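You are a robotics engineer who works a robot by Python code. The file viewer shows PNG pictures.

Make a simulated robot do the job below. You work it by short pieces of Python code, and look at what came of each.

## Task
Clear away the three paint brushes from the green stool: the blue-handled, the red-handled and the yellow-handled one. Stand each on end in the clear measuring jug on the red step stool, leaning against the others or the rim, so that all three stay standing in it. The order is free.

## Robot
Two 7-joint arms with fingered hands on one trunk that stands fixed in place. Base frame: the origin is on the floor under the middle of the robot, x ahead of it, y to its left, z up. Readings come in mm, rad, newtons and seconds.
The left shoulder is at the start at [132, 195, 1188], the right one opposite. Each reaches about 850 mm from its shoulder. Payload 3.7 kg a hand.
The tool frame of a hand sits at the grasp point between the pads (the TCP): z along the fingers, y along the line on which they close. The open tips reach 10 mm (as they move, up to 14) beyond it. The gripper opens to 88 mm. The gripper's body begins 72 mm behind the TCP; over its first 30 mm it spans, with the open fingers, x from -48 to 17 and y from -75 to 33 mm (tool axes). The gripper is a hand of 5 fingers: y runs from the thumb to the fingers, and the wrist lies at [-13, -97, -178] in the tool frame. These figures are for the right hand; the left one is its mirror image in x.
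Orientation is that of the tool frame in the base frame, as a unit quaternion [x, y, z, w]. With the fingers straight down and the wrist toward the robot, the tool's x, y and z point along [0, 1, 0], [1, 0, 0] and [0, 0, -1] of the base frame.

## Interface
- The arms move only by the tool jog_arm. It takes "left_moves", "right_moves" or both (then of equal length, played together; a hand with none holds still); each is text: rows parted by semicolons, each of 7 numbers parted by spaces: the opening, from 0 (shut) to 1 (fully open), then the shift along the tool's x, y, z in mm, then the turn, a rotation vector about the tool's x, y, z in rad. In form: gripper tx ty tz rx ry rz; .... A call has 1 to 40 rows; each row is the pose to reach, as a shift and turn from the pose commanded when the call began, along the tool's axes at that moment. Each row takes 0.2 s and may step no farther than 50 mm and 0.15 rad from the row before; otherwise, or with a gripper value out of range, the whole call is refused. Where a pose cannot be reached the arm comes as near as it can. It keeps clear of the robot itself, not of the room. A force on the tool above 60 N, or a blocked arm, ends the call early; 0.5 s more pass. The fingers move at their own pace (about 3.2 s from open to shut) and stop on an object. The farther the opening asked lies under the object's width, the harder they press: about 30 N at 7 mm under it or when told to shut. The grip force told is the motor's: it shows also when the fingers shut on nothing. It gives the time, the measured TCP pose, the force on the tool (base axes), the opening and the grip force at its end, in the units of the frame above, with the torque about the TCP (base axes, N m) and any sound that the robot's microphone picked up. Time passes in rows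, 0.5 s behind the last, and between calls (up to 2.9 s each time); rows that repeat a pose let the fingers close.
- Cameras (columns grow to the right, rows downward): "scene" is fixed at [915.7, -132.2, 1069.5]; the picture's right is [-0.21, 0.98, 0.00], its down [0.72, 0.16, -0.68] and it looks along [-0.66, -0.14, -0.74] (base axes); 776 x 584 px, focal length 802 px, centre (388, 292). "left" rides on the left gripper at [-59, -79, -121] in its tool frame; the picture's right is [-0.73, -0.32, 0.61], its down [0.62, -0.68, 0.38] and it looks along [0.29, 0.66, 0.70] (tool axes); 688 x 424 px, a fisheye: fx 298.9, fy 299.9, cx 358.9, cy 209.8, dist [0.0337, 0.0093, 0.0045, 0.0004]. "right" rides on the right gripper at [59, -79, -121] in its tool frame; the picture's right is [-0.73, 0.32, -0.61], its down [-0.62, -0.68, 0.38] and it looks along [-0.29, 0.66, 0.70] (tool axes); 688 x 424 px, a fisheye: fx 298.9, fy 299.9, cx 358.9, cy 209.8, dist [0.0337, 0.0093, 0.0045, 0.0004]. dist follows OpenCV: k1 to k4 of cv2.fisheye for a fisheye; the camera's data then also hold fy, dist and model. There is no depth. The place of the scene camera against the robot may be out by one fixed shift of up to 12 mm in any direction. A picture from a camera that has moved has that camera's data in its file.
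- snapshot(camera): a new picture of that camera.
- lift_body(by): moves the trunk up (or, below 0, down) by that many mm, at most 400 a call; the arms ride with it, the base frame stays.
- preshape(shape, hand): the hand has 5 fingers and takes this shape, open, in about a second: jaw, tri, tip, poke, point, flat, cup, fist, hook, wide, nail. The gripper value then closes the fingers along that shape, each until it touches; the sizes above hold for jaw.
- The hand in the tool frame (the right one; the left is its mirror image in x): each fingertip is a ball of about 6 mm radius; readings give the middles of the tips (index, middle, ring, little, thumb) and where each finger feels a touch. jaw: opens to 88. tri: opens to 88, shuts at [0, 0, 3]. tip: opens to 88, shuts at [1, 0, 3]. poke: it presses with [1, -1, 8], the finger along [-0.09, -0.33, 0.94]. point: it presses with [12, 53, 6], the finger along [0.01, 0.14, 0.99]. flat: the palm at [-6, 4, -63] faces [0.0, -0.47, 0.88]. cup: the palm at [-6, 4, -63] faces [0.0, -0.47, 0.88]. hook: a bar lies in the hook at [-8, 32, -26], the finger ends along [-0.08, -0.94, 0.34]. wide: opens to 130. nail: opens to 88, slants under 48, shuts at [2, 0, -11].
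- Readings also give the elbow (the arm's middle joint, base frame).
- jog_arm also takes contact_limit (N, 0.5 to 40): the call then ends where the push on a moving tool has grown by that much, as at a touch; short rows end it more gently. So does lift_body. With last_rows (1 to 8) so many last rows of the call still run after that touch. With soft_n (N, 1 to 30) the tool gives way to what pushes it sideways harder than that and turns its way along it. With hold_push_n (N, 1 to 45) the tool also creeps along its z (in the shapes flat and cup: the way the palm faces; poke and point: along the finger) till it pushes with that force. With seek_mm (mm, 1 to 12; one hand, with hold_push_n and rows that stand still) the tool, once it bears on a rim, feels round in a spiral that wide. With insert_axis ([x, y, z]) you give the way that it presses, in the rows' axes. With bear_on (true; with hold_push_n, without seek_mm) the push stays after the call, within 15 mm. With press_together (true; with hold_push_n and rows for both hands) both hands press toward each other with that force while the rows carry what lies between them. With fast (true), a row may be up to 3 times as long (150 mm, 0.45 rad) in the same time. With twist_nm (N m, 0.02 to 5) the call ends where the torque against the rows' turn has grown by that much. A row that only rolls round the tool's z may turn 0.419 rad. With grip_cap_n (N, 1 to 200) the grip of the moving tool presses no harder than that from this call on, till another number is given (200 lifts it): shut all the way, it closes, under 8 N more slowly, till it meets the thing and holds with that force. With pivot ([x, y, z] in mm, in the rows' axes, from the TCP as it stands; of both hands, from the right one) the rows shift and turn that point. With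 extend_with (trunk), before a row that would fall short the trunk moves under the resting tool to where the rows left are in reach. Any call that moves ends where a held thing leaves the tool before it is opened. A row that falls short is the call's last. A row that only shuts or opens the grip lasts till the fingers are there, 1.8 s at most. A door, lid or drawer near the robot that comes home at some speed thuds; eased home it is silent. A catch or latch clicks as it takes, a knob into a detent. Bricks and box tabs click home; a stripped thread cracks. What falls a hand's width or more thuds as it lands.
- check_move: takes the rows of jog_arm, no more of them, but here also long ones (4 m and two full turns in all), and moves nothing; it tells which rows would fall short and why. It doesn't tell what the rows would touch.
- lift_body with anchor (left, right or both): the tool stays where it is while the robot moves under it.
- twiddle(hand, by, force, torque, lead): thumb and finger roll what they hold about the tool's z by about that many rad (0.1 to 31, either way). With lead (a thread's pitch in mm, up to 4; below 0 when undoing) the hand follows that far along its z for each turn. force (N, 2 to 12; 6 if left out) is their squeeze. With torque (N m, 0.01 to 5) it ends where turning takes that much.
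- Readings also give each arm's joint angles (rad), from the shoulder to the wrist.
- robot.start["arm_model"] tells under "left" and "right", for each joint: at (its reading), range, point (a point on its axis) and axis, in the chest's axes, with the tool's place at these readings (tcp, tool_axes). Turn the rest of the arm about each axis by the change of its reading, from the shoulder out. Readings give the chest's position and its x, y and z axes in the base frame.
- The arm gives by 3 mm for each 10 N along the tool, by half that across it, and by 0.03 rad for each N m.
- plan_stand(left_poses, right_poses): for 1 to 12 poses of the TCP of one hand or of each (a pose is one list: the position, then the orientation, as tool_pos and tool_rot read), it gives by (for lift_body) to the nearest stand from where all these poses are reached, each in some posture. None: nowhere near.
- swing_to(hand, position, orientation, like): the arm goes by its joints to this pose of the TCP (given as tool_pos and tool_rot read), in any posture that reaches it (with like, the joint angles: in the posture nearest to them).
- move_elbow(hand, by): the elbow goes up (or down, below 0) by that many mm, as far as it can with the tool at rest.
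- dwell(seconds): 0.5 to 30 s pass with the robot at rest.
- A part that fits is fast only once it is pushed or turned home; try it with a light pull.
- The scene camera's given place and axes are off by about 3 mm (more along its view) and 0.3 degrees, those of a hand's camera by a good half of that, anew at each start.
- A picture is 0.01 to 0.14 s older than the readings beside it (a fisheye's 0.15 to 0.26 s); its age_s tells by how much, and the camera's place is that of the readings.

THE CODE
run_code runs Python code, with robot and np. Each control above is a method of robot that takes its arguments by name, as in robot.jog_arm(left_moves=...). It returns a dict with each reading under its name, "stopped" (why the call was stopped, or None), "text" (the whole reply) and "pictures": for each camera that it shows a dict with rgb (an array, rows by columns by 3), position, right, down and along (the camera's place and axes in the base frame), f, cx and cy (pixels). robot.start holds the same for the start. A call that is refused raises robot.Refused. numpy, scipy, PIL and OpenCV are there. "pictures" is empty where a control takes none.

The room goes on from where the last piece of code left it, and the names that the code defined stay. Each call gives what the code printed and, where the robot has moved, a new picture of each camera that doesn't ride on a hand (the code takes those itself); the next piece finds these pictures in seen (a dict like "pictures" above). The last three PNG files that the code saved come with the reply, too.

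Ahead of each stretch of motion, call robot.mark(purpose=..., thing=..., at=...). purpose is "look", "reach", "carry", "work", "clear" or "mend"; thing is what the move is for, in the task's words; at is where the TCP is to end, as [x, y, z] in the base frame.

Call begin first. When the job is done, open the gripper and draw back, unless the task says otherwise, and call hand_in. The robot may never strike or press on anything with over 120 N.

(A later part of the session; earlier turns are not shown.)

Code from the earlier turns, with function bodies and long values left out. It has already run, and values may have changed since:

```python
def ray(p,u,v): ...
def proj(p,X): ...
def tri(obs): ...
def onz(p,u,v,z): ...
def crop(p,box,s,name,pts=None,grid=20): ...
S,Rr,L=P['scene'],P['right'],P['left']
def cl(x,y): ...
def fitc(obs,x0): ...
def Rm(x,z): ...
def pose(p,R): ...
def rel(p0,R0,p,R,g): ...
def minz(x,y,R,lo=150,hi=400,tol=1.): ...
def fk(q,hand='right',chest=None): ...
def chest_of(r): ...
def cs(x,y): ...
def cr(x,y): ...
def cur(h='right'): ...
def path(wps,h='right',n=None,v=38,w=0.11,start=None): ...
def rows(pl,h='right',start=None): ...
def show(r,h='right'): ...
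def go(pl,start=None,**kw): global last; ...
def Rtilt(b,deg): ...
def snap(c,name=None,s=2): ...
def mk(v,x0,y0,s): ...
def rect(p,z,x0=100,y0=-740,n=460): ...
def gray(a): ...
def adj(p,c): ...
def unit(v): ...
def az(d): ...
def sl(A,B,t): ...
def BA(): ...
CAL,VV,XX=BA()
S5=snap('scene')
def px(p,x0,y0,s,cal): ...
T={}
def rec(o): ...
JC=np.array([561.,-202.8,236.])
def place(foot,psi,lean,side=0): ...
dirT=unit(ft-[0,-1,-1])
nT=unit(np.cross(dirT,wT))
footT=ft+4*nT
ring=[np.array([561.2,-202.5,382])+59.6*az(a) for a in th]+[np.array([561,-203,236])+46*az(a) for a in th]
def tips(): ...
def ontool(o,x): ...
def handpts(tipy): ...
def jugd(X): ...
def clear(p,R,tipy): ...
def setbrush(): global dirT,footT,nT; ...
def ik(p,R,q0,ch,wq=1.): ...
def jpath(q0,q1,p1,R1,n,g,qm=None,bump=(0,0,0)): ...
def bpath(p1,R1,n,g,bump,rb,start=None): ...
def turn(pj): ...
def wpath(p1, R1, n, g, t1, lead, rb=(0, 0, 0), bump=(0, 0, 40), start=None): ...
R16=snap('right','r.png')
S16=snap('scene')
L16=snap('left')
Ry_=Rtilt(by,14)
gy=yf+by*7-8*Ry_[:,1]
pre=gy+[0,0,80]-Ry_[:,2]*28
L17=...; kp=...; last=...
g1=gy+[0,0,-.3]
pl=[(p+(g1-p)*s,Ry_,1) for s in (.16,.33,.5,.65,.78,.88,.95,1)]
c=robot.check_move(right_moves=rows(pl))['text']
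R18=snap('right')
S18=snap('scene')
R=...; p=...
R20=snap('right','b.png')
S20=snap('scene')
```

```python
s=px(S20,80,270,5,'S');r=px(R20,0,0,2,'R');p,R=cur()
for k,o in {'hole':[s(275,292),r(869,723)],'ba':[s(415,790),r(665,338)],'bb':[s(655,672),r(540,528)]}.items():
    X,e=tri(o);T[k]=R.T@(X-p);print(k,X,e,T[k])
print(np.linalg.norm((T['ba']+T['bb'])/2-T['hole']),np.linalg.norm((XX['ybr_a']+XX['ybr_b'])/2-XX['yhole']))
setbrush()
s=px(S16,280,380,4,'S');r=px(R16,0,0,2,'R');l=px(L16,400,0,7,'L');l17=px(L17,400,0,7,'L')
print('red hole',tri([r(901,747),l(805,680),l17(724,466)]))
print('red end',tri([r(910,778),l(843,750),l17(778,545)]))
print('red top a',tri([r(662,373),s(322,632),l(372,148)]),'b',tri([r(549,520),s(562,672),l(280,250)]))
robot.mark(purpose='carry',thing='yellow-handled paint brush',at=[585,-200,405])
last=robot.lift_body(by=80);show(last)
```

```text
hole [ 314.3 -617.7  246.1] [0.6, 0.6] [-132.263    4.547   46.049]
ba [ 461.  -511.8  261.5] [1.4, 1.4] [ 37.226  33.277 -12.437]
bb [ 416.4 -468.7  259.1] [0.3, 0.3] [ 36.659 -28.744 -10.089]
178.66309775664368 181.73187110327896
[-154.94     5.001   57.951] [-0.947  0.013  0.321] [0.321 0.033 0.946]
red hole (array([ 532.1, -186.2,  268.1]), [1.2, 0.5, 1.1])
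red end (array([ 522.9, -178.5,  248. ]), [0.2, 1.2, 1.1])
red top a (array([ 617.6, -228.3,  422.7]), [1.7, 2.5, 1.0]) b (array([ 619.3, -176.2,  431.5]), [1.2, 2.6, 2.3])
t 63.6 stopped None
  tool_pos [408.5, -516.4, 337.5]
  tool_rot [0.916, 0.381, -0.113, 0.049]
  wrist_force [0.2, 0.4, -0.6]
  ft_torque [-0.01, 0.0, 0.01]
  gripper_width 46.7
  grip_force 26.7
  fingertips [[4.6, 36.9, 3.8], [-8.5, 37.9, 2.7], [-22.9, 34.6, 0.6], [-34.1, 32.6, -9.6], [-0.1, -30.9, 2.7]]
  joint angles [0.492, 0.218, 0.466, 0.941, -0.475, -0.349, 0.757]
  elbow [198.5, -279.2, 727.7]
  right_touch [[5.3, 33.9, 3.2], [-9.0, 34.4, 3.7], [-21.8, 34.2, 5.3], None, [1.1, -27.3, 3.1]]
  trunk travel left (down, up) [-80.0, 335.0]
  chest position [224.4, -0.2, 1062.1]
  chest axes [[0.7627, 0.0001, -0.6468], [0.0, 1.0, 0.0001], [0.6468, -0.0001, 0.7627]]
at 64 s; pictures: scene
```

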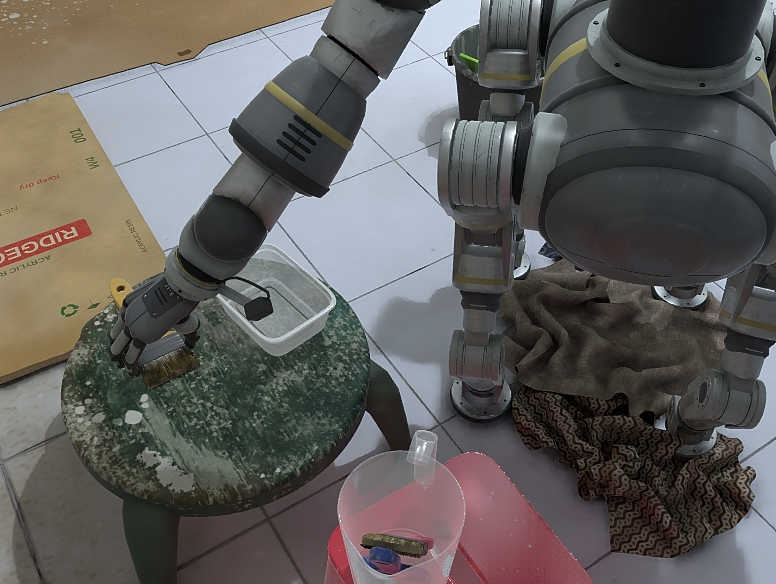

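```python
from scipy.spatial import cKDTree
def brushpts(prof,foot,axis,normal):
    w=unit(np.cross(axis,normal));n=np.cross(w,axis);out=[]
    for s_ in np.arange(0,207,2.):
        hw=np.interp(s_,*np.array(prof).T);t=5.5 if s_<140 else 6.5
        for a in np.linspace(-hw,hw,max(2,int(hw)+1)):
            for b in np.linspace(-t,t,5): out.append(foot+axis*s_+w*a+n*b)
    return np.array(out)
pr=[(0,2),(8,9),(25,12.5),(50,11.5),(80,8.5),(105,8.5),(118,12),(128,16),(135,16),(139,22),(171,22),(206,26)]
py=[(0,2),(8,9),(25,12.5),(50,11),(80,8),(105,8.5),(120,12),(132,20),(140,28),(172,28),(207,32)]
ax=unit(np.array([618.5,-202.2,427])-[532,-186.2,267]);nr=unit(np.cross([1.7,52,8.8],ax))
RP=brushpts(pr,np.array([532,-186.2,267])-25*ax+3.5*nr,ax,nr);print(nr,RP[:,2].min());RT=cKDTree(RP)
YT=brushpts(py,footT,-dirT,nT)
for psi,fx,fy,lean,side,h in [(0,-31,-20,20,3,12),(0,-31,-20,20,3,16),(0,-33,-17,21,2,12),(0,-33,-17,21,0,14),(0,-35,-14,22,0,12),(-8,-34,-14,22,3,13),(0,-35,-15,22,2,9)]:
    ftp=JC+[fx,fy,h]
    pa_,Ra_=place(JC+[fx,fy,168],psi,lean,side);pe_,Re_=place(ftp,psi,lean,side)
    pj=bpath(pa_,Ra_,16,.46,(-10,0,65),(0,0,0))+path([(pe_,Re_,.46)],start=(pa_,Ra_),v=20)
    Y=YT@Re_.T+pe_;H=handpts(40)
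    print(psi,fx,fy,lean,side,h,pe_.round(),'rim',clear(pe_,Re_,42),'red',RT.query(Y)[0].min().round(1),'wall',jugd(Y).min().round(1),'hand-red',(RT.query(H[:,:3]@Re_.T+pe_)[0]-H[:,3]).min().round(1),len(pj),robot.check_move(right_moves=rows(pj))['text'].split('\n')[0][:120])
print([tuple((a+B@footT).round().astype(int).tolist()) for a,B,g in pj[:17]])
```

```text
[ 0.881  0.051 -0.471] 240.65101268447265
0 -31 -20 20 3 12 [ 582. -211.  405.] rim (np.float64(-1.6), array([-36.,  43., -10.])) red 2.0 wall 3.8 hand-red 9.2 26 right hand would fall short: row 25, 26 (row 25: joint 7 at its end (1 is at the shoulder); short by 14.0 mm and 0.0 rad
0 -31 -20 20 3 16 [ 582. -211.  409.] rim (np.float64(1.0), array([-36.,  43., -10.])) red 3.5 wall 4.1 hand-red 11.1 26 right hand would fall short: row 25, 26 (row 25: joint 7 at its end (1 is at the shoulder); short by 10.0 mm and 0.0 rad
0 -33 -17 21 2 12 [ 582. -211.  404.] rim (np.float64(-1.6), array([-36.,  43., -12.])) red 1.8 wall 4.1 hand-red 8.6 26 right hand would fall short: row 25, 26 (row 25: joint 7 at its end (1 is at the shoulder); short by 5.0 mm and 0.0 rad;
0 -33 -17 21 0 14 [ 582. -217.  406.] rim (np.float64(-5.0), array([-36.,  43., -10.])) red 3.4 wall 4.0 hand-red 9.3 26 right hand would fall short: row 26 (row 26: joint 7 at its end (1 is at the shoulder); short by 7.0 mm and 0.0 rad; ano
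0 -35 -14 22 0 12 [ 583. -214.  403.] rim (np.float64(-4.2), array([-37.,  43., -15.])) red 2.0 wall 3.9 hand-red 7.5 26 every row is in reach
-8 -34 -14 22 3 13 [ 585. -213.  404.] rim (np.float64(0.2), array([-36.,  43., -10.])) red 0.1 wall 4.5 hand-red 0.6 26 right hand would fall short: row 25, 26 (row 25: joint 7 at its end (1 is at the shoulder); short by 7.0 mm and 0.0 rad;
0 -35 -15 22 2 9 [ 583. -209.  400.] rim (np.float64(-1.9), array([-23.,  49.,  -6.])) red 0.4 wall 3.3 hand-red 7.1 26 right hand would fall short: row 26 (row 26: joint 7 at its end (1 is at the shoulder); short by 9.0 mm and 0.0 rad; ano
[(298, -626, 328), (303, -604, 343), (311, -576, 361), (320, -547, 376), (331, -518, 388), (343, -489, 398), (357, -460, 407), (373, -430, 413), (390, -400, 417), (408, -371, 419), (428, -341, 420), (450, -311, 419), (472, -282, 416), (496, -253, 411), (516, -229, 407), (526, -218, 404), (526, -218, 396)]
at 64 s; pictures: scene
```

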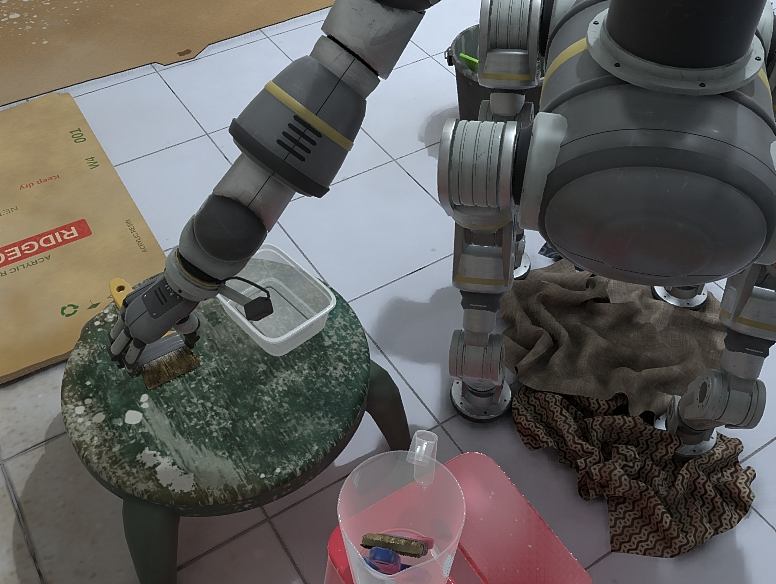

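```python
for psi,fx,fy,lean,side,h in [(0,-35,-13,22,2,17),(3,-36,-12,22.5,2,16),(0,-36,-12,22.5,2.5,16),(3,-37,-10,23,2,15),(0,-35,-15,22,3,19),(0,-37,-9,23,2,14)]:
    ftp=JC+[fx,fy,h]
    pa_,Ra_=place(JC+[fx,fy,168],psi,lean,side);pe_,Re_=place(ftp,psi,lean,side)
    pj=bpath(pa_,Ra_,16,.46,(-10,0,65),(0,0,0))+path([(pe_,Re_,.46)],start=(pa_,Ra_),v=20)
    Y=YT@Re_.T+pe_;H=handpts(40)
    print(psi,fx,fy,lean,side,h,pe_.round(),'rim',clear(pe_,Re_,41),'red',RT.query(Y)[0].min().round(1),'wall',jugd(Y).min().round(1),'hand-red',(RT.query(H[:,:3]@Re_.T+pe_)[0]-H[:,3]).min().round(1),len(pj),robot.check_move(right_moves=rows(pj))['text'].split('\n')[0][:120])
```

```text
0 -35 -13 22 2 17 [ 583. -207.  408.] rim (np.float64(4.9), array([-36.,  42., -10.])) red 2.8 wall 4.7 hand-red 11.7 26 every row is in reach
3 -36 -12 22.5 2 16 [ 583. -203.  407.] rim (np.float64(6.5), array([-23.,  50.,  -8.])) red 1.4 wall 4.1 hand-red 15.0 26 every row is in reach
0 -36 -12 22.5 2.5 16 [ 583. -205.  407.] rim (np.float64(6.5), array([-37.,  42., -15.])) red 1.9 wall 4.0 hand-red 12.1 26 every row is in reach
3 -37 -10 23 2 15 [ 583. -201.  405.] rim (np.float64(6.3), array([-23.,  50.,  -8.])) red 0.4 wall 3.7 hand-red 15.4 26 every row is in reach
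0 -35 -15 22 3 19 [ 583. -206.  410.] rim (np.float64(6.9), array([-36.,  42., -10.])) red 3.4 wall 4.1 hand-red 12.7 26 every row is in reach
0 -37 -9 23 2 14 [ 584. -203.  404.] rim (np.float64(4.9), array([-23.,  50.,  -8.])) red 0.8 wall 3.8 hand-red 12.1 26 every row is in reach
at 64 s; pictures: scene
```

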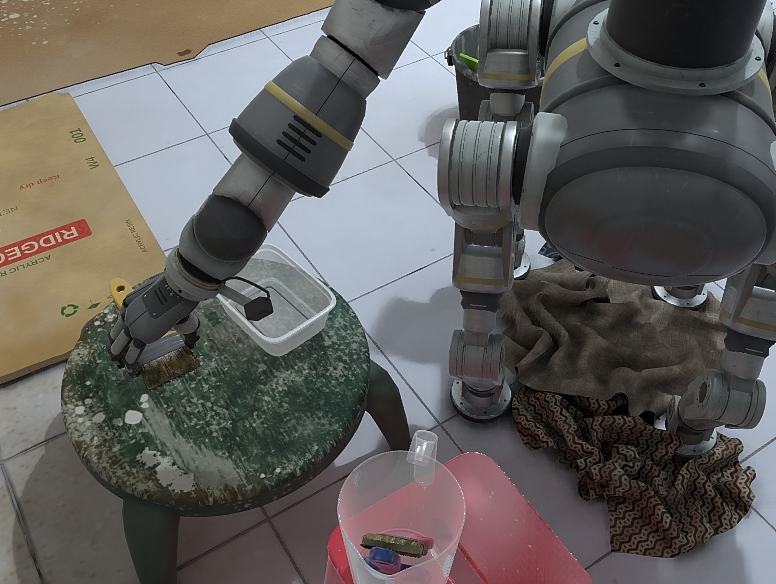

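```python
pa,Ra=place(JC+[-28,-13,168],0,22,2);p1,R1=place(JC+[-35,-13,42],0,22,2);pe,Re=place(JC+[-35.5,-12.5,16],0,22,2)
pj=bpath(pa,Ra,17,.46,(-10,0,65),(0,0,0))+path([(p1,R1,.46)],start=(pa,Ra),v=22)
c=robot.check_move(right_moves=rows(pj+[((p1+pe)/2,Re,.46),(pe,Re,.46)]))['text'];print(c)
if c.startswith('every'):
    robot.mark(purpose='carry',thing='yellow-handled paint brush',at=[float(v) for v in pe])
    go(pj);CMD=(p1,R1)
    R21=snap('right','r.png');S21=snap('scene');crop(S21,(280,380,520,584),4,'a.png');L21=snap('left');crop(L21,(400,0,560,140),7,'b.png')
```

```text
every row is in reach
right fingertips at the last pose, as now bent (base frame): [[591.0, -244.0, 410.0], [582.0, -246.0, 400.0], [570.0, -242.0, 391.0], [555.0, -240.0, 388.0], [587.0, -176.0, 406.0]]
t 69.1 stopped None
  tool_pos [584.2, -206.2, 434.5]
  tool_rot [0.909, 0.015, 0.416, -0.001]
  wrist_force [-0.4, 0.4, -0.2]
  ft_torque [0.0, 0.02, -0.01]
  gripper_width 47.2
  grip_force 28.8
  fingertips [[4.6, 36.9, 3.8], [-8.5, 37.9, 2.7], [-22.9, 34.6, 0.6], [-34.1, 32.6, -9.6], [-0.7, -31.1, 3.7]]
  joint angles [0.55, 0.134, -0.48, 1.253, -1.152, -1.044, 2.974]
  elbow [214.6, -226.1, 715.5]
  right_touch [[4.8, 33.7, 3.5], [-9.2, 35.1, 3.4], [-21.3, 34.3, 4.8], None, [-0.6, -27.9, 3.5]]
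  right joints allow a turn about the tool's z of [4.014, -0.175]
  trunk travel left (down, up) [-80.0, 335.0]
  chest position [224.3, -0.1, 1061.9]
  chest axes [[0.7625, 0.0, -0.647], [0.0, 1.0, 0.0], [0.647, 0.0, 0.7625]]
at 69 s; pictures: scene, r.png, a.png, b.png
```

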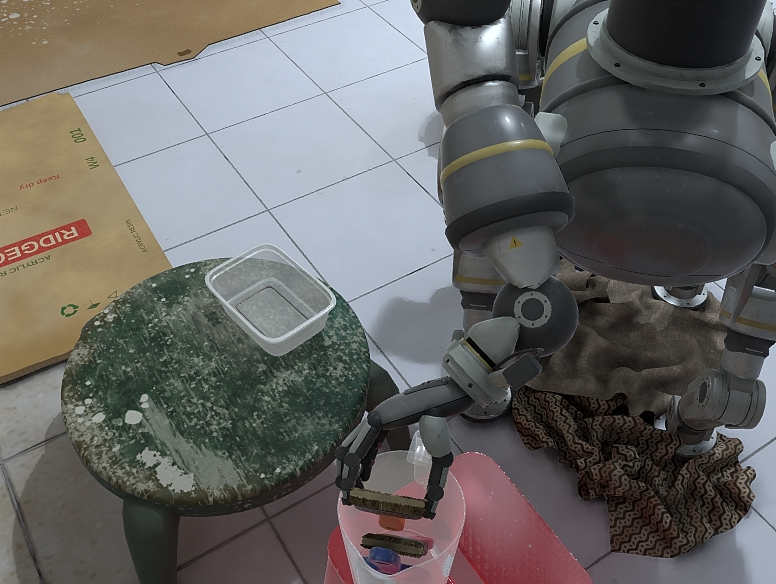

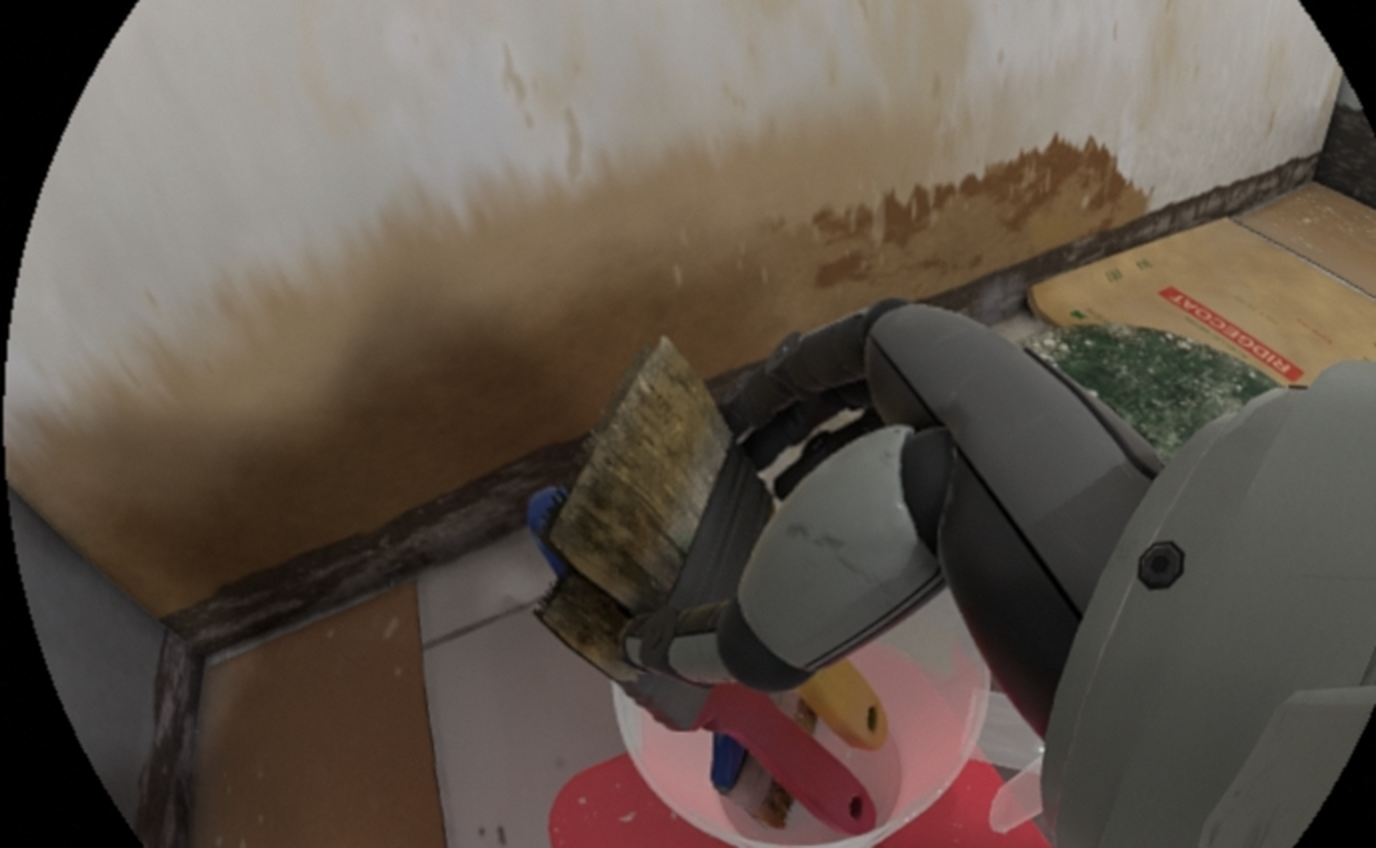

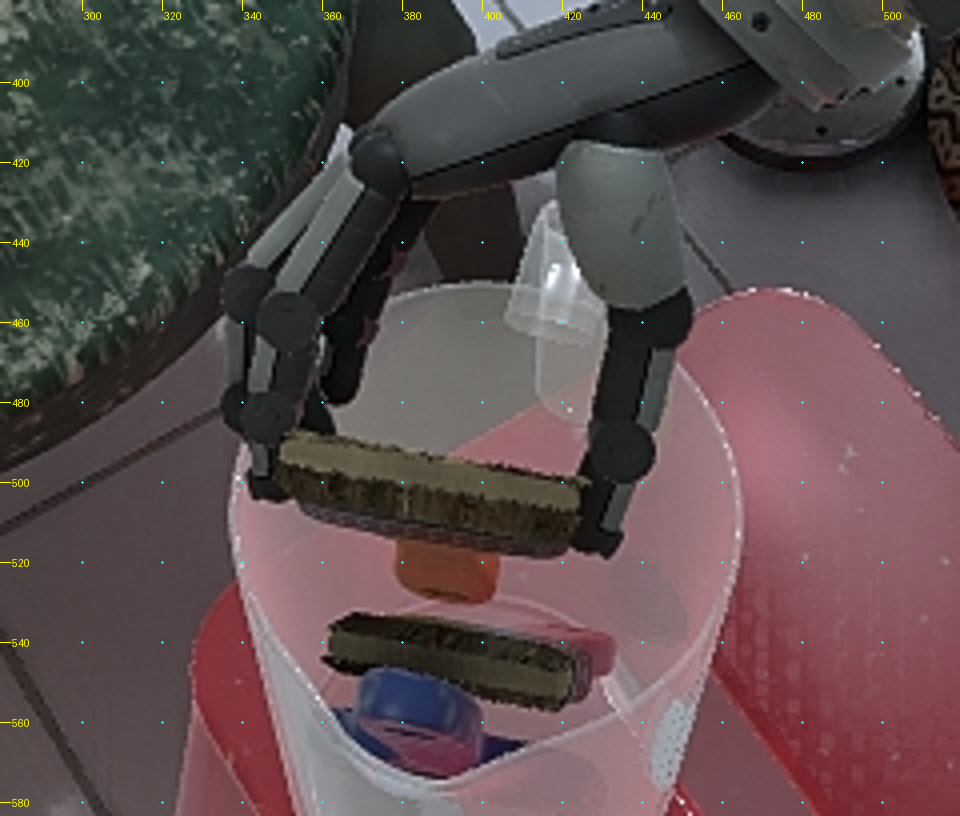

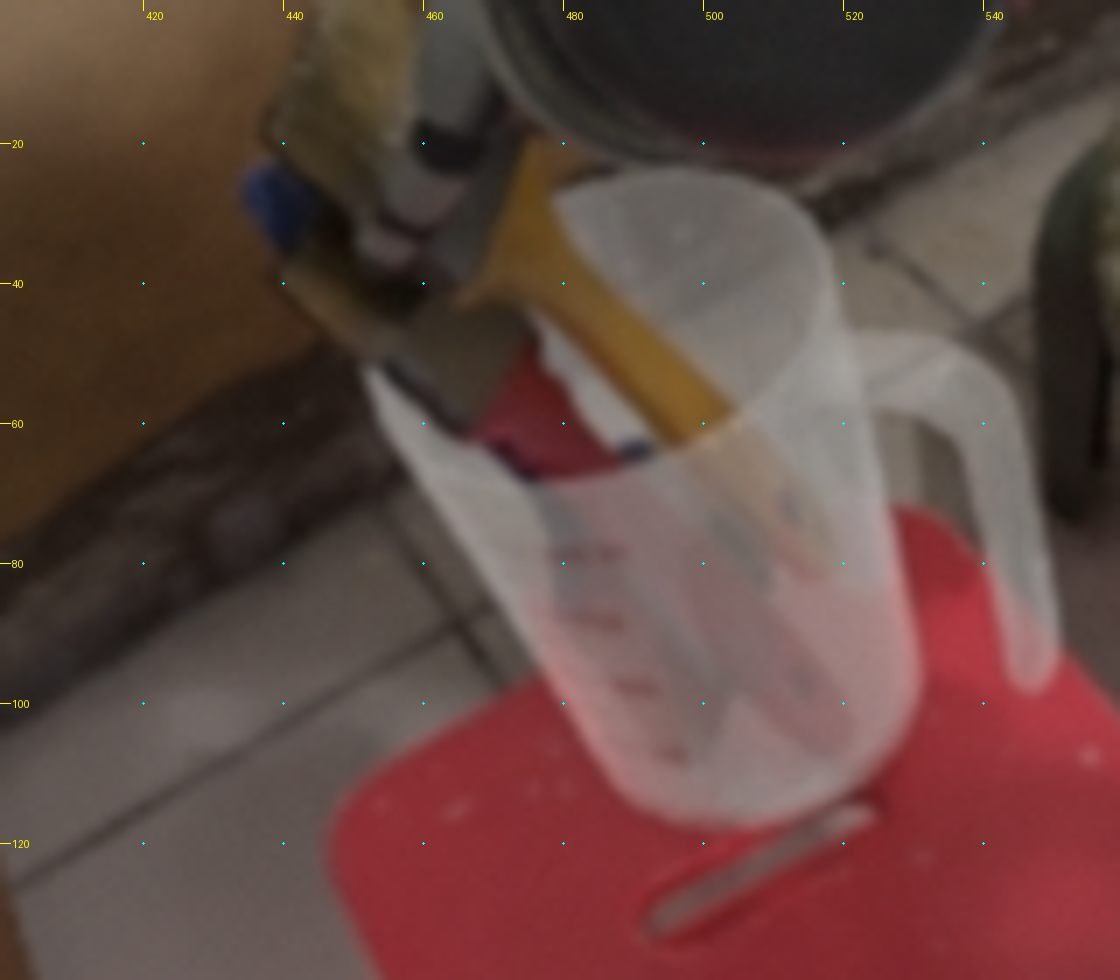

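```python
pl3=[(p1+(pe-p1)*k/6,Re,.46) for k in range(1,7)]
c=robot.check_move(right_moves=rows(pl3,start=CMD))['text'];print(c)
if c.startswith('every'):
    robot.mark(purpose='carry',thing='yellow-handled paint brush',at=[float(v) for v in pe])
    go(pl3,start=CMD,contact_limit=2)
    p,R=cur()
    if np.linalg.norm(p-pe)<7:
        robot.mark(purpose='clear',thing='yellow-handled paint brush',at=[float(v) for v in p])
        go([(p,R,.73)])
    R22=snap('right','r.png');S22=snap('scene');crop(S22,(280,380,520,584),4,'a.png');L22=snap('left');crop(L22,(400,0,560,140),7,'b.png')
```

```text
right hand would fall short: row 6 (row 6: joint 7 at its end (1 is at the shoulder); short by 4.0 mm and 0.0 rad; another posture of the arm reaches the last pose; with extend_with the robot looks for a place from which the rows are in reach)
right fingertips at the last pose, as now bent (base frame): [[591.0, -244.0, 410.0], [582.0, -245.0, 400.0], [570.0, -242.0, 391.0], [555.0, -240.0, 388.0], [586.0, -176.0, 405.0]]
at 69 s; pictures: scene
```

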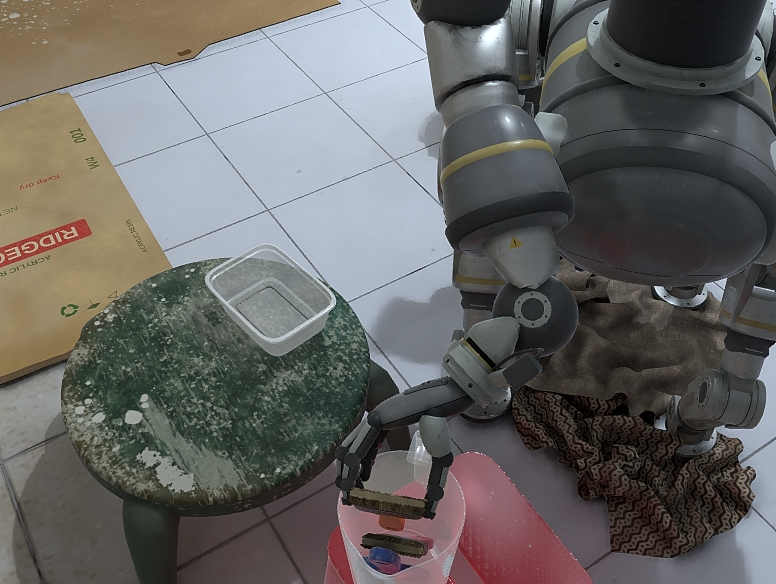

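```python
pe,Re=place(JC+[-36.5,-12,17],0,22.6,1.8)
pl3=[(p1+(pe-p1)*k/6,sl(R1,Re,k/6),.46) for k in range(1,7)]
c=robot.check_move(right_moves=rows(pl3,start=CMD))['text'];print(c)
if c.startswith('every'):
    robot.mark(purpose='carry',thing='yellow-handled paint brush',at=[float(v) for v in pe])
    go(pl3,start=CMD,contact_limit=2)
    p,R=cur()
    if np.linalg.norm(p-pe)<7:
        robot.mark(purpose='clear',thing='yellow-handled paint brush',at=[float(v) for v in p])
        go([(p,R,.73)])
    R22=snap('right','r.png');S22=snap('scene');crop(S22,(280,380,520,584),4,'a.png');L22=snap('left');crop(L22,(400,0,560,140),7,'b.png')
```

```text
every row is in reach
right fingertips at the last pose, as now bent (base frame): [[592.0, -244.0, 410.0], [582.0, -246.0, 400.0], [571.0, -242.0, 391.0], [555.0, -240.0, 389.0], [586.0, -176.0, 405.0]]
t 70.8 stopped None
  tool_pos [585.0, -206.8, 409.1]
  tool_rot [0.911, 0.01, 0.412, 0.001]
  wrist_force [0.8, 0.9, 0.0]
  ft_torque [-0.04, -0.01, 0.02]
  gripper_width 46.8
  grip_force 28.1
  fingertips [[4.6, 36.9, 3.8], [-8.5, 37.9, 2.7], [-22.9, 34.6, 0.6], [-34.1, 32.6, -9.6], [-0.7, -30.9, 3.1]]
  joint angles [0.539, -0.082, -0.145, 1.096, -1.496, -0.808, 3.012]
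  elbow [214.4, -163.2, 719.6]
  right_touch [[4.8, 34.1, 2.9], [-9.4, 35.2, 2.9], [-21.7, 33.8, 4.0], None, [0.2, -28.5, 2.5]]
  right joints allow a turn about the tool's z of [4.014, 0.0]
  trunk travel left (down, up) [-80.0, 335.0]
  chest position [223.9, -0.2, 1062.3]
  chest axes [[0.7633, 0.0001, -0.646], [0.0, 1.0, 0.0001], [0.646, -0.0001, 0.7633]]
t 72.3 stopped None
  tool_pos [584.9, -207.1, 409.2]
  tool_rot [0.911, 0.01, 0.412, 0.002]
  wrist_force [0.2, -0.5, -0.2]
  ft_torque [-0.03, 0.0, 0.0]
  gripper_width 70.8
  grip_force 0.0
  fingertips [[5.8, 42.3, 3.6], [-9.8, 43.8, 2.9], [-23.2, 38.5, 0.2], [-36.4, 38.8, -12.7], [0.5, -39.9, 2.0]]
  joint angles [0.539, -0.082, -0.147, 1.096, -1.494, -0.812, 3.012]
  elbow [215.9, -163.7, 721.0]
  right joints allow a turn about the tool's z of [4.014, 0.0]
  trunk travel left (down, up) [-80.0, 335.0]
  chest position [224.0, -0.1, 1062.3]
  chest axes [[0.7633, 0.0, -0.6461], [0.0, 1.0, 0.0], [0.6461, 0.0, 0.7633]]
at 72 s; pictures: scene, r.png, a.png, b.png
```

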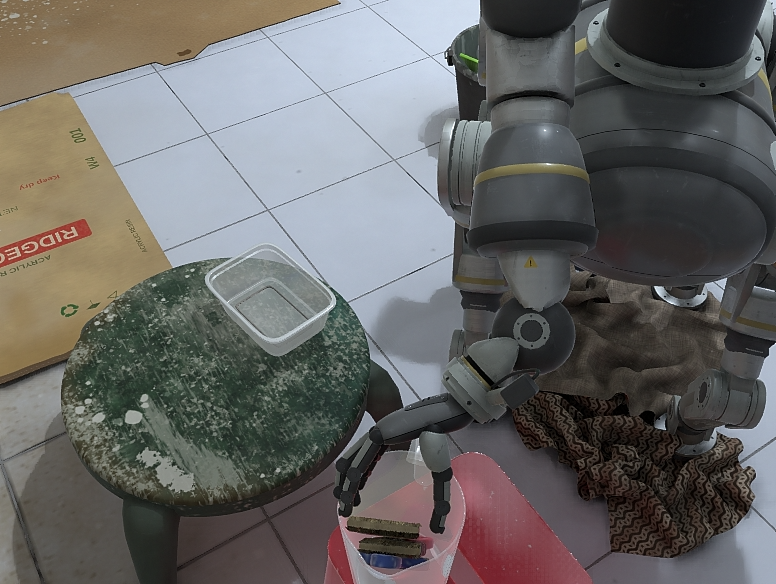

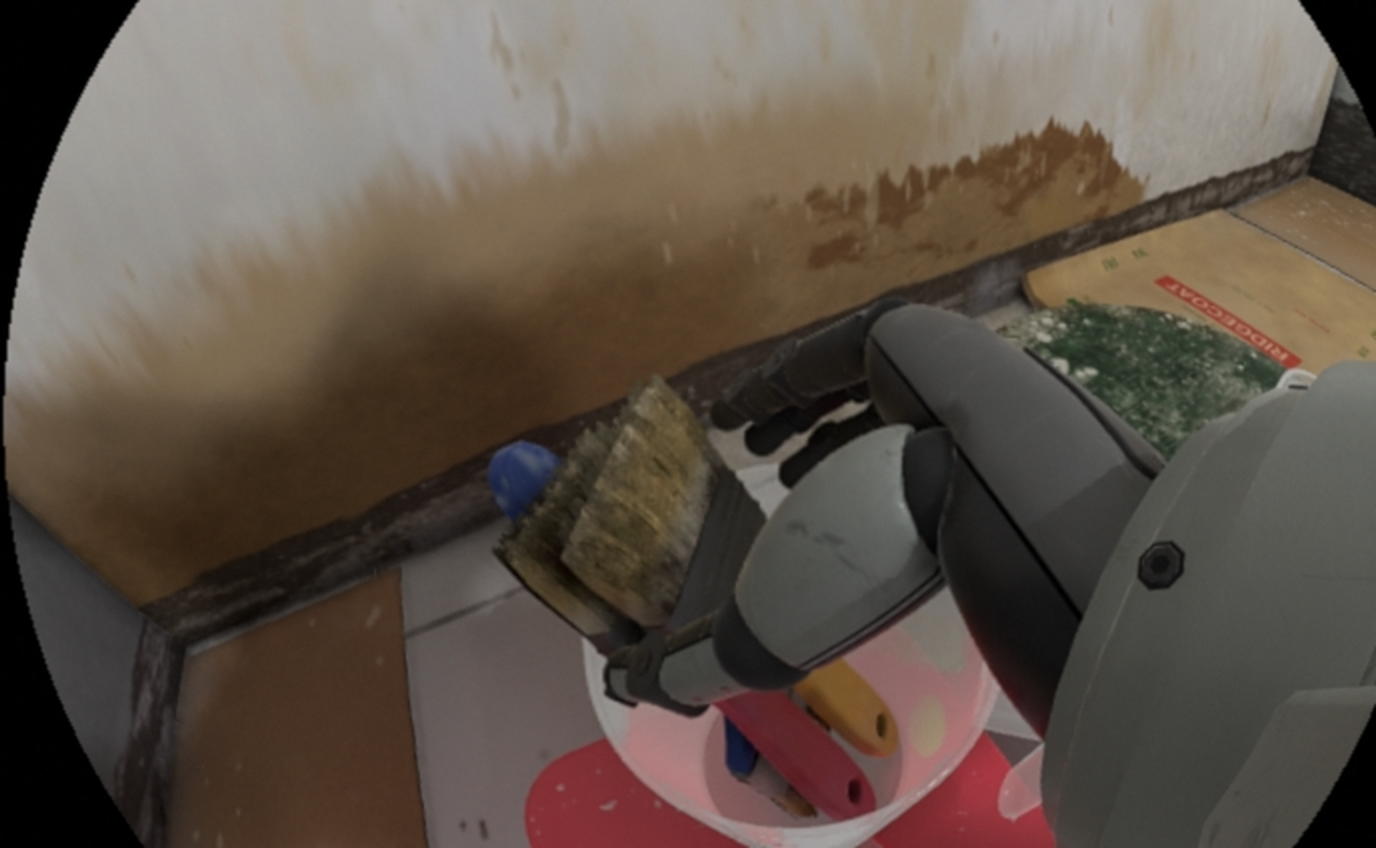

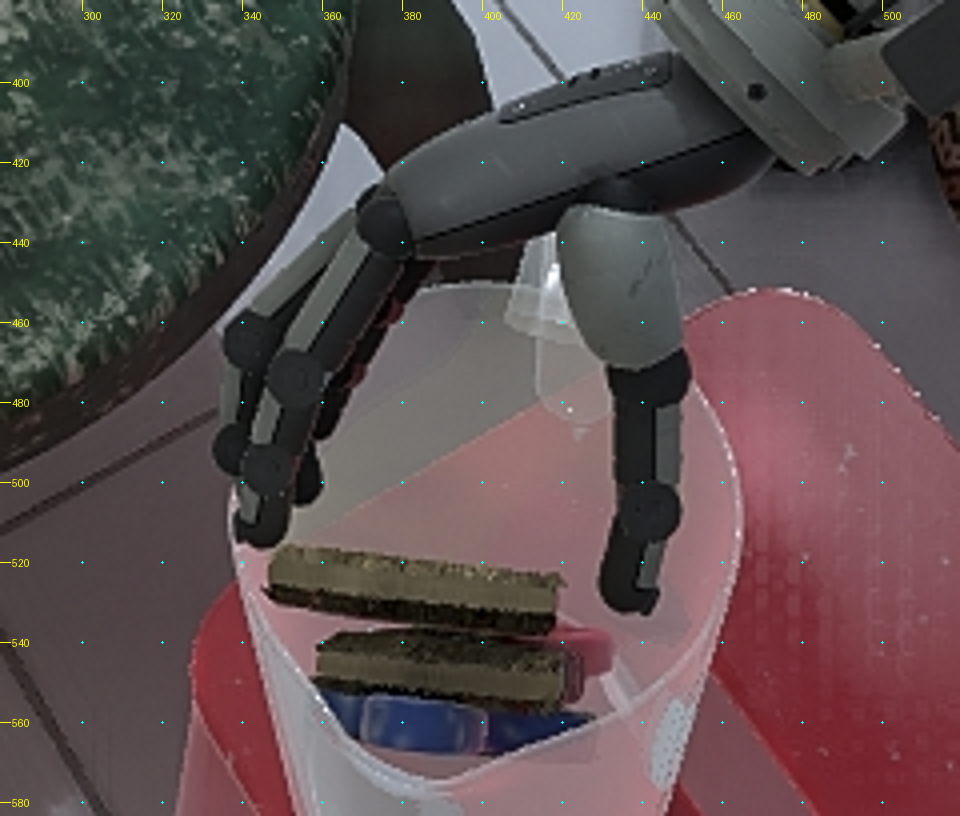

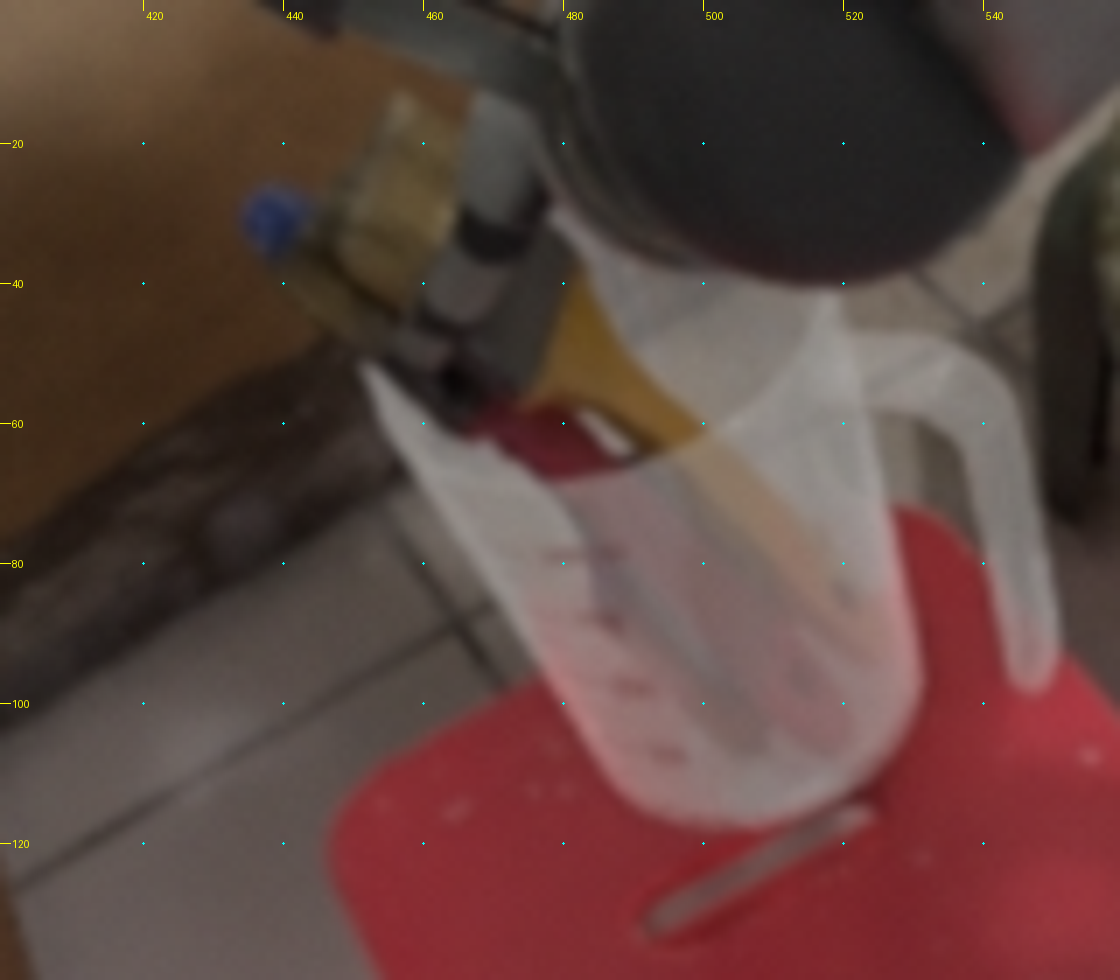

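```python
p,R=cur()
pl=[(p+np.array(d),R,g) for d,g in [((-1,0,4),.73),((-5,0,13),.73),((-10,-1,28),.78),((-17,-7,50),.9),((-28,-22,75),1),((-42,-45,97),1),((-55,-70,113),1),((-64,-88,122),1),((-68,-96,125),1)]]
c=robot.check_move(right_moves=rows(pl))['text'];print(c)
if c.startswith('every'):
    robot.mark(purpose='clear',thing='yellow-handled paint brush',at=[float(v) for v in pl[-1][0]])
    go(pl)
R23=snap('right','r.png');S23=snap('scene');crop(adj(S23,CAL['S']),(320,420,490,584),6,'a.png',pts=ring);L23=snap('left');crop(adj(L23,CAL['L']),(400,0,560,140),7,'b.png',pts=ring)
```

```text
every row is in reach
right fingertips at the last pose, as now bent (base frame): [[525.0, -346.0, 535.0], [515.0, -347.0, 525.0], [504.0, -344.0, 516.0], [486.0, -344.0, 514.0], [519.0, -265.0, 531.0]]
t 75.5 stopped None
  tool_pos [518.4, -303.9, 532.5]
  tool_rot [0.911, 0.015, 0.411, 0.0]
  wrist_force [-0.6, -0.5, -0.1]
  ft_torque [-0.05, 0.01, 0.0]
  gripper_width 82.0
  grip_force 0.1
  fingertips [[5.5, 46.2, 3.0], [-8.9, 49.6, 2.8], [-23.5, 50.3, 0.4], [-37.0, 47.3, -16.1], [0.1, -51.0, 1.2]]
  joint angles [0.204, 0.433, -0.339, 1.857, -0.908, -1.103, 2.759]
  elbow [118.6, -325.1, 769.4]
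  right joints allow a turn about the tool's z of [2.967, -5.585]
  trunk travel left (down, up) [-80.0, 335.0]
  chest position [223.9, -0.1, 1062.6]
  chest axes [[0.7638, 0.0, -0.6454], [0.0, 1.0, 0.0], [0.6454, 0.0, 0.7638]]
at 75 s; pictures: scene, r.png, a.png, b.png
```

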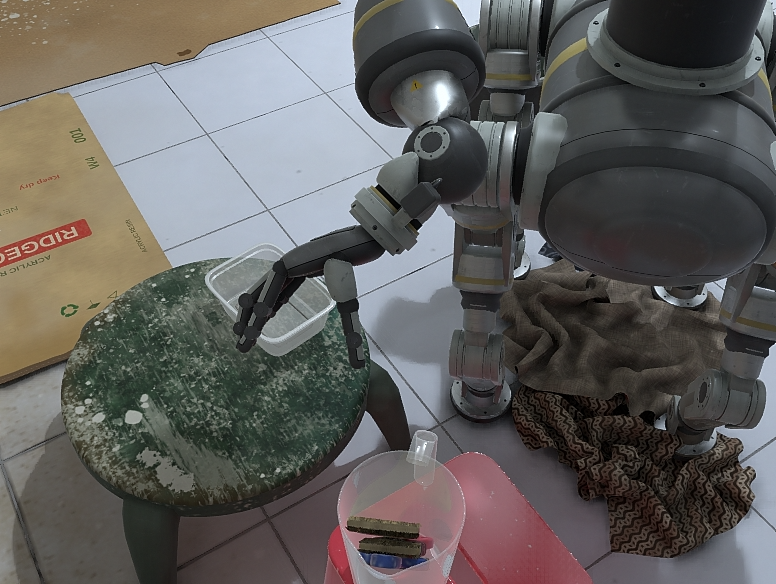

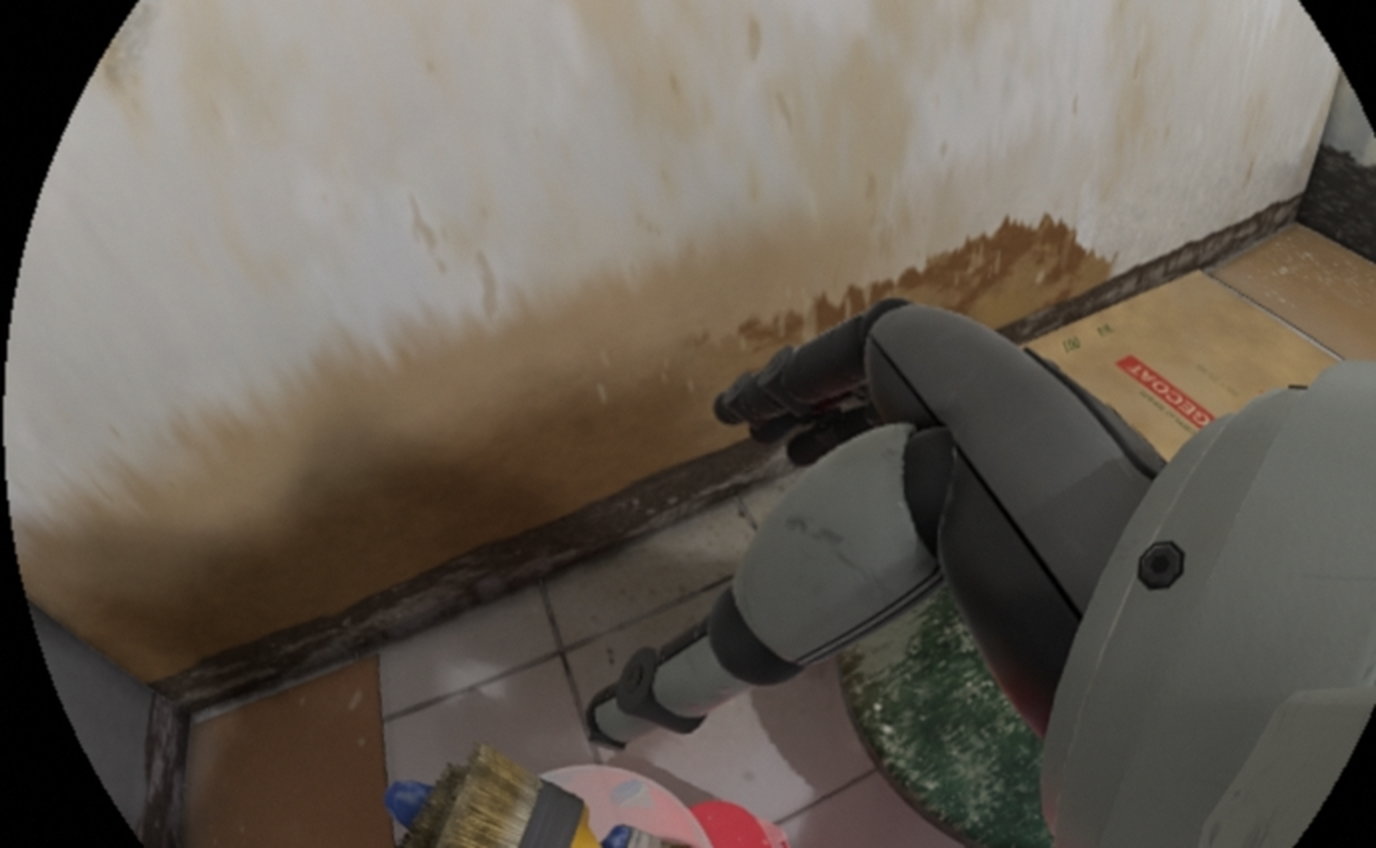

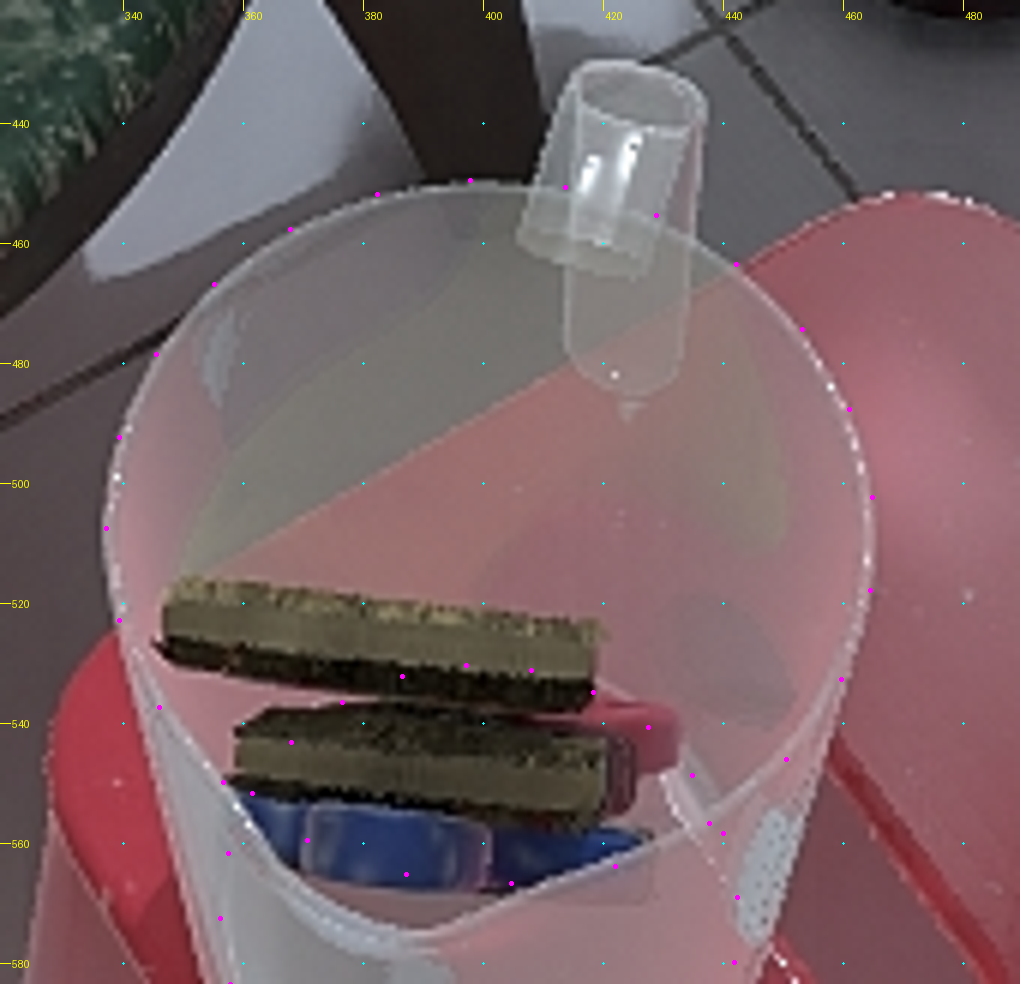

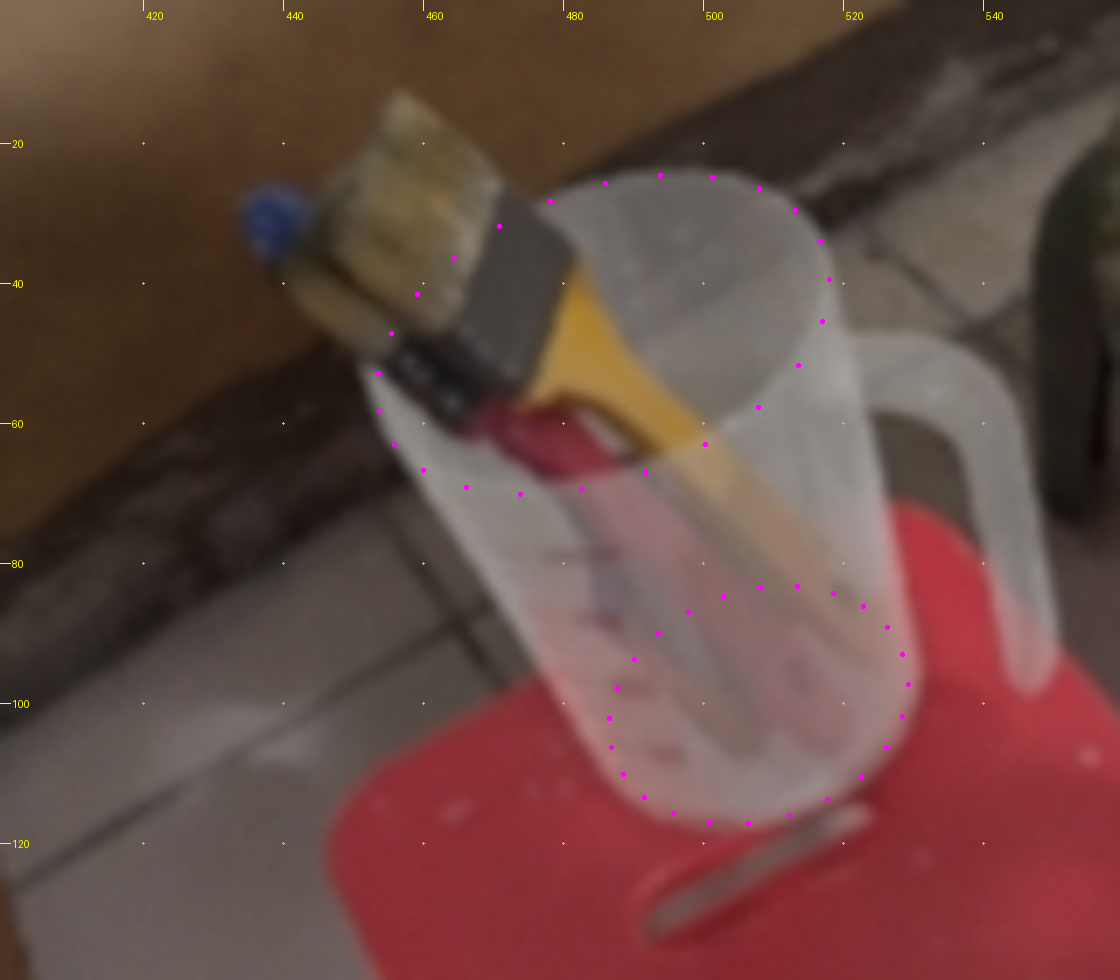

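```python
s=px(S23,320,420,6,'S');l=px(L23,400,0,7,'L');r=px(R22,0,0,2,'R');r2=px(R23,0,0,2,'R')
ya=tri([s(168,585),l(402,90),r(660,374),r2(484,744)]);yb=tri([s(603,628),l(328,228),r(563,556)]);yh=tri([r(881,724),l(846,595)])
top=(ya[0]+yb[0])/2;d=unit(top-yh[0]);print(ya,yb,yh,'yellow lean',np.degrees(np.arccos(d[2])),'foot',top-206*d)
be=tri([s(390,848),l(262,200),r(505,455),r2(395,790)]);bfz=onz(*l(745,752),238);print('blue end',be,'foot corner',bfz,'lean',np.degrees(np.arctan2(be[0][0]-bfz[0],be[0][2]-238)))
a=px(S,90,190,4,'S');b=px(S5,150,130,4,'S')
A=np.array([onz(*a(*q),255) for q in [(485,355),(795,575),(1003,405)]]);B=np.array([onz(*b(*q),255) for q in [(228,600),(500,845),(736,688)]])
print('tub',(B-A).round(),[np.degrees(np.arctan2(*(X[2]-X[0])[1::-1])) for X in (A,B)])
print('change since release',np.abs(S22['rgb'][535:580,350:430].astype(int)-S23['rgb'][535:580,350:430]).mean())
```

```text
(array([ 607.1, -241. ,  431.3]), [1.0, 1.4, 1.9, 0.5]) (array([ 601.4, -178.2,  435.1]), [1.1, 2.8, 2.9]) (array([ 527.5, -216.9,  270.5]), [0.7, 0.7]) yellow lean 25.354218265547868 foot [ 516.434 -217.952  247.042]
blue end (array([ 636.9, -203.5,  428.7]), [2.6, 1.1, 0.8, 1.5]) foot corner [ 557.333 -182.11   238.   ] lean 22.647655668115814
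tub [[  4.  -5.   0.]
 [ 16. -14.   0.]
 [ 21.  -4.  -0.]] [np.float64(95.02668346333257), np.float64(89.50053788274893)]
change since release 2.5298148148148147
at 75 s; pictures: none, as the robot has not moved
```

Request:
hand_in()

```text
Handed in.
```

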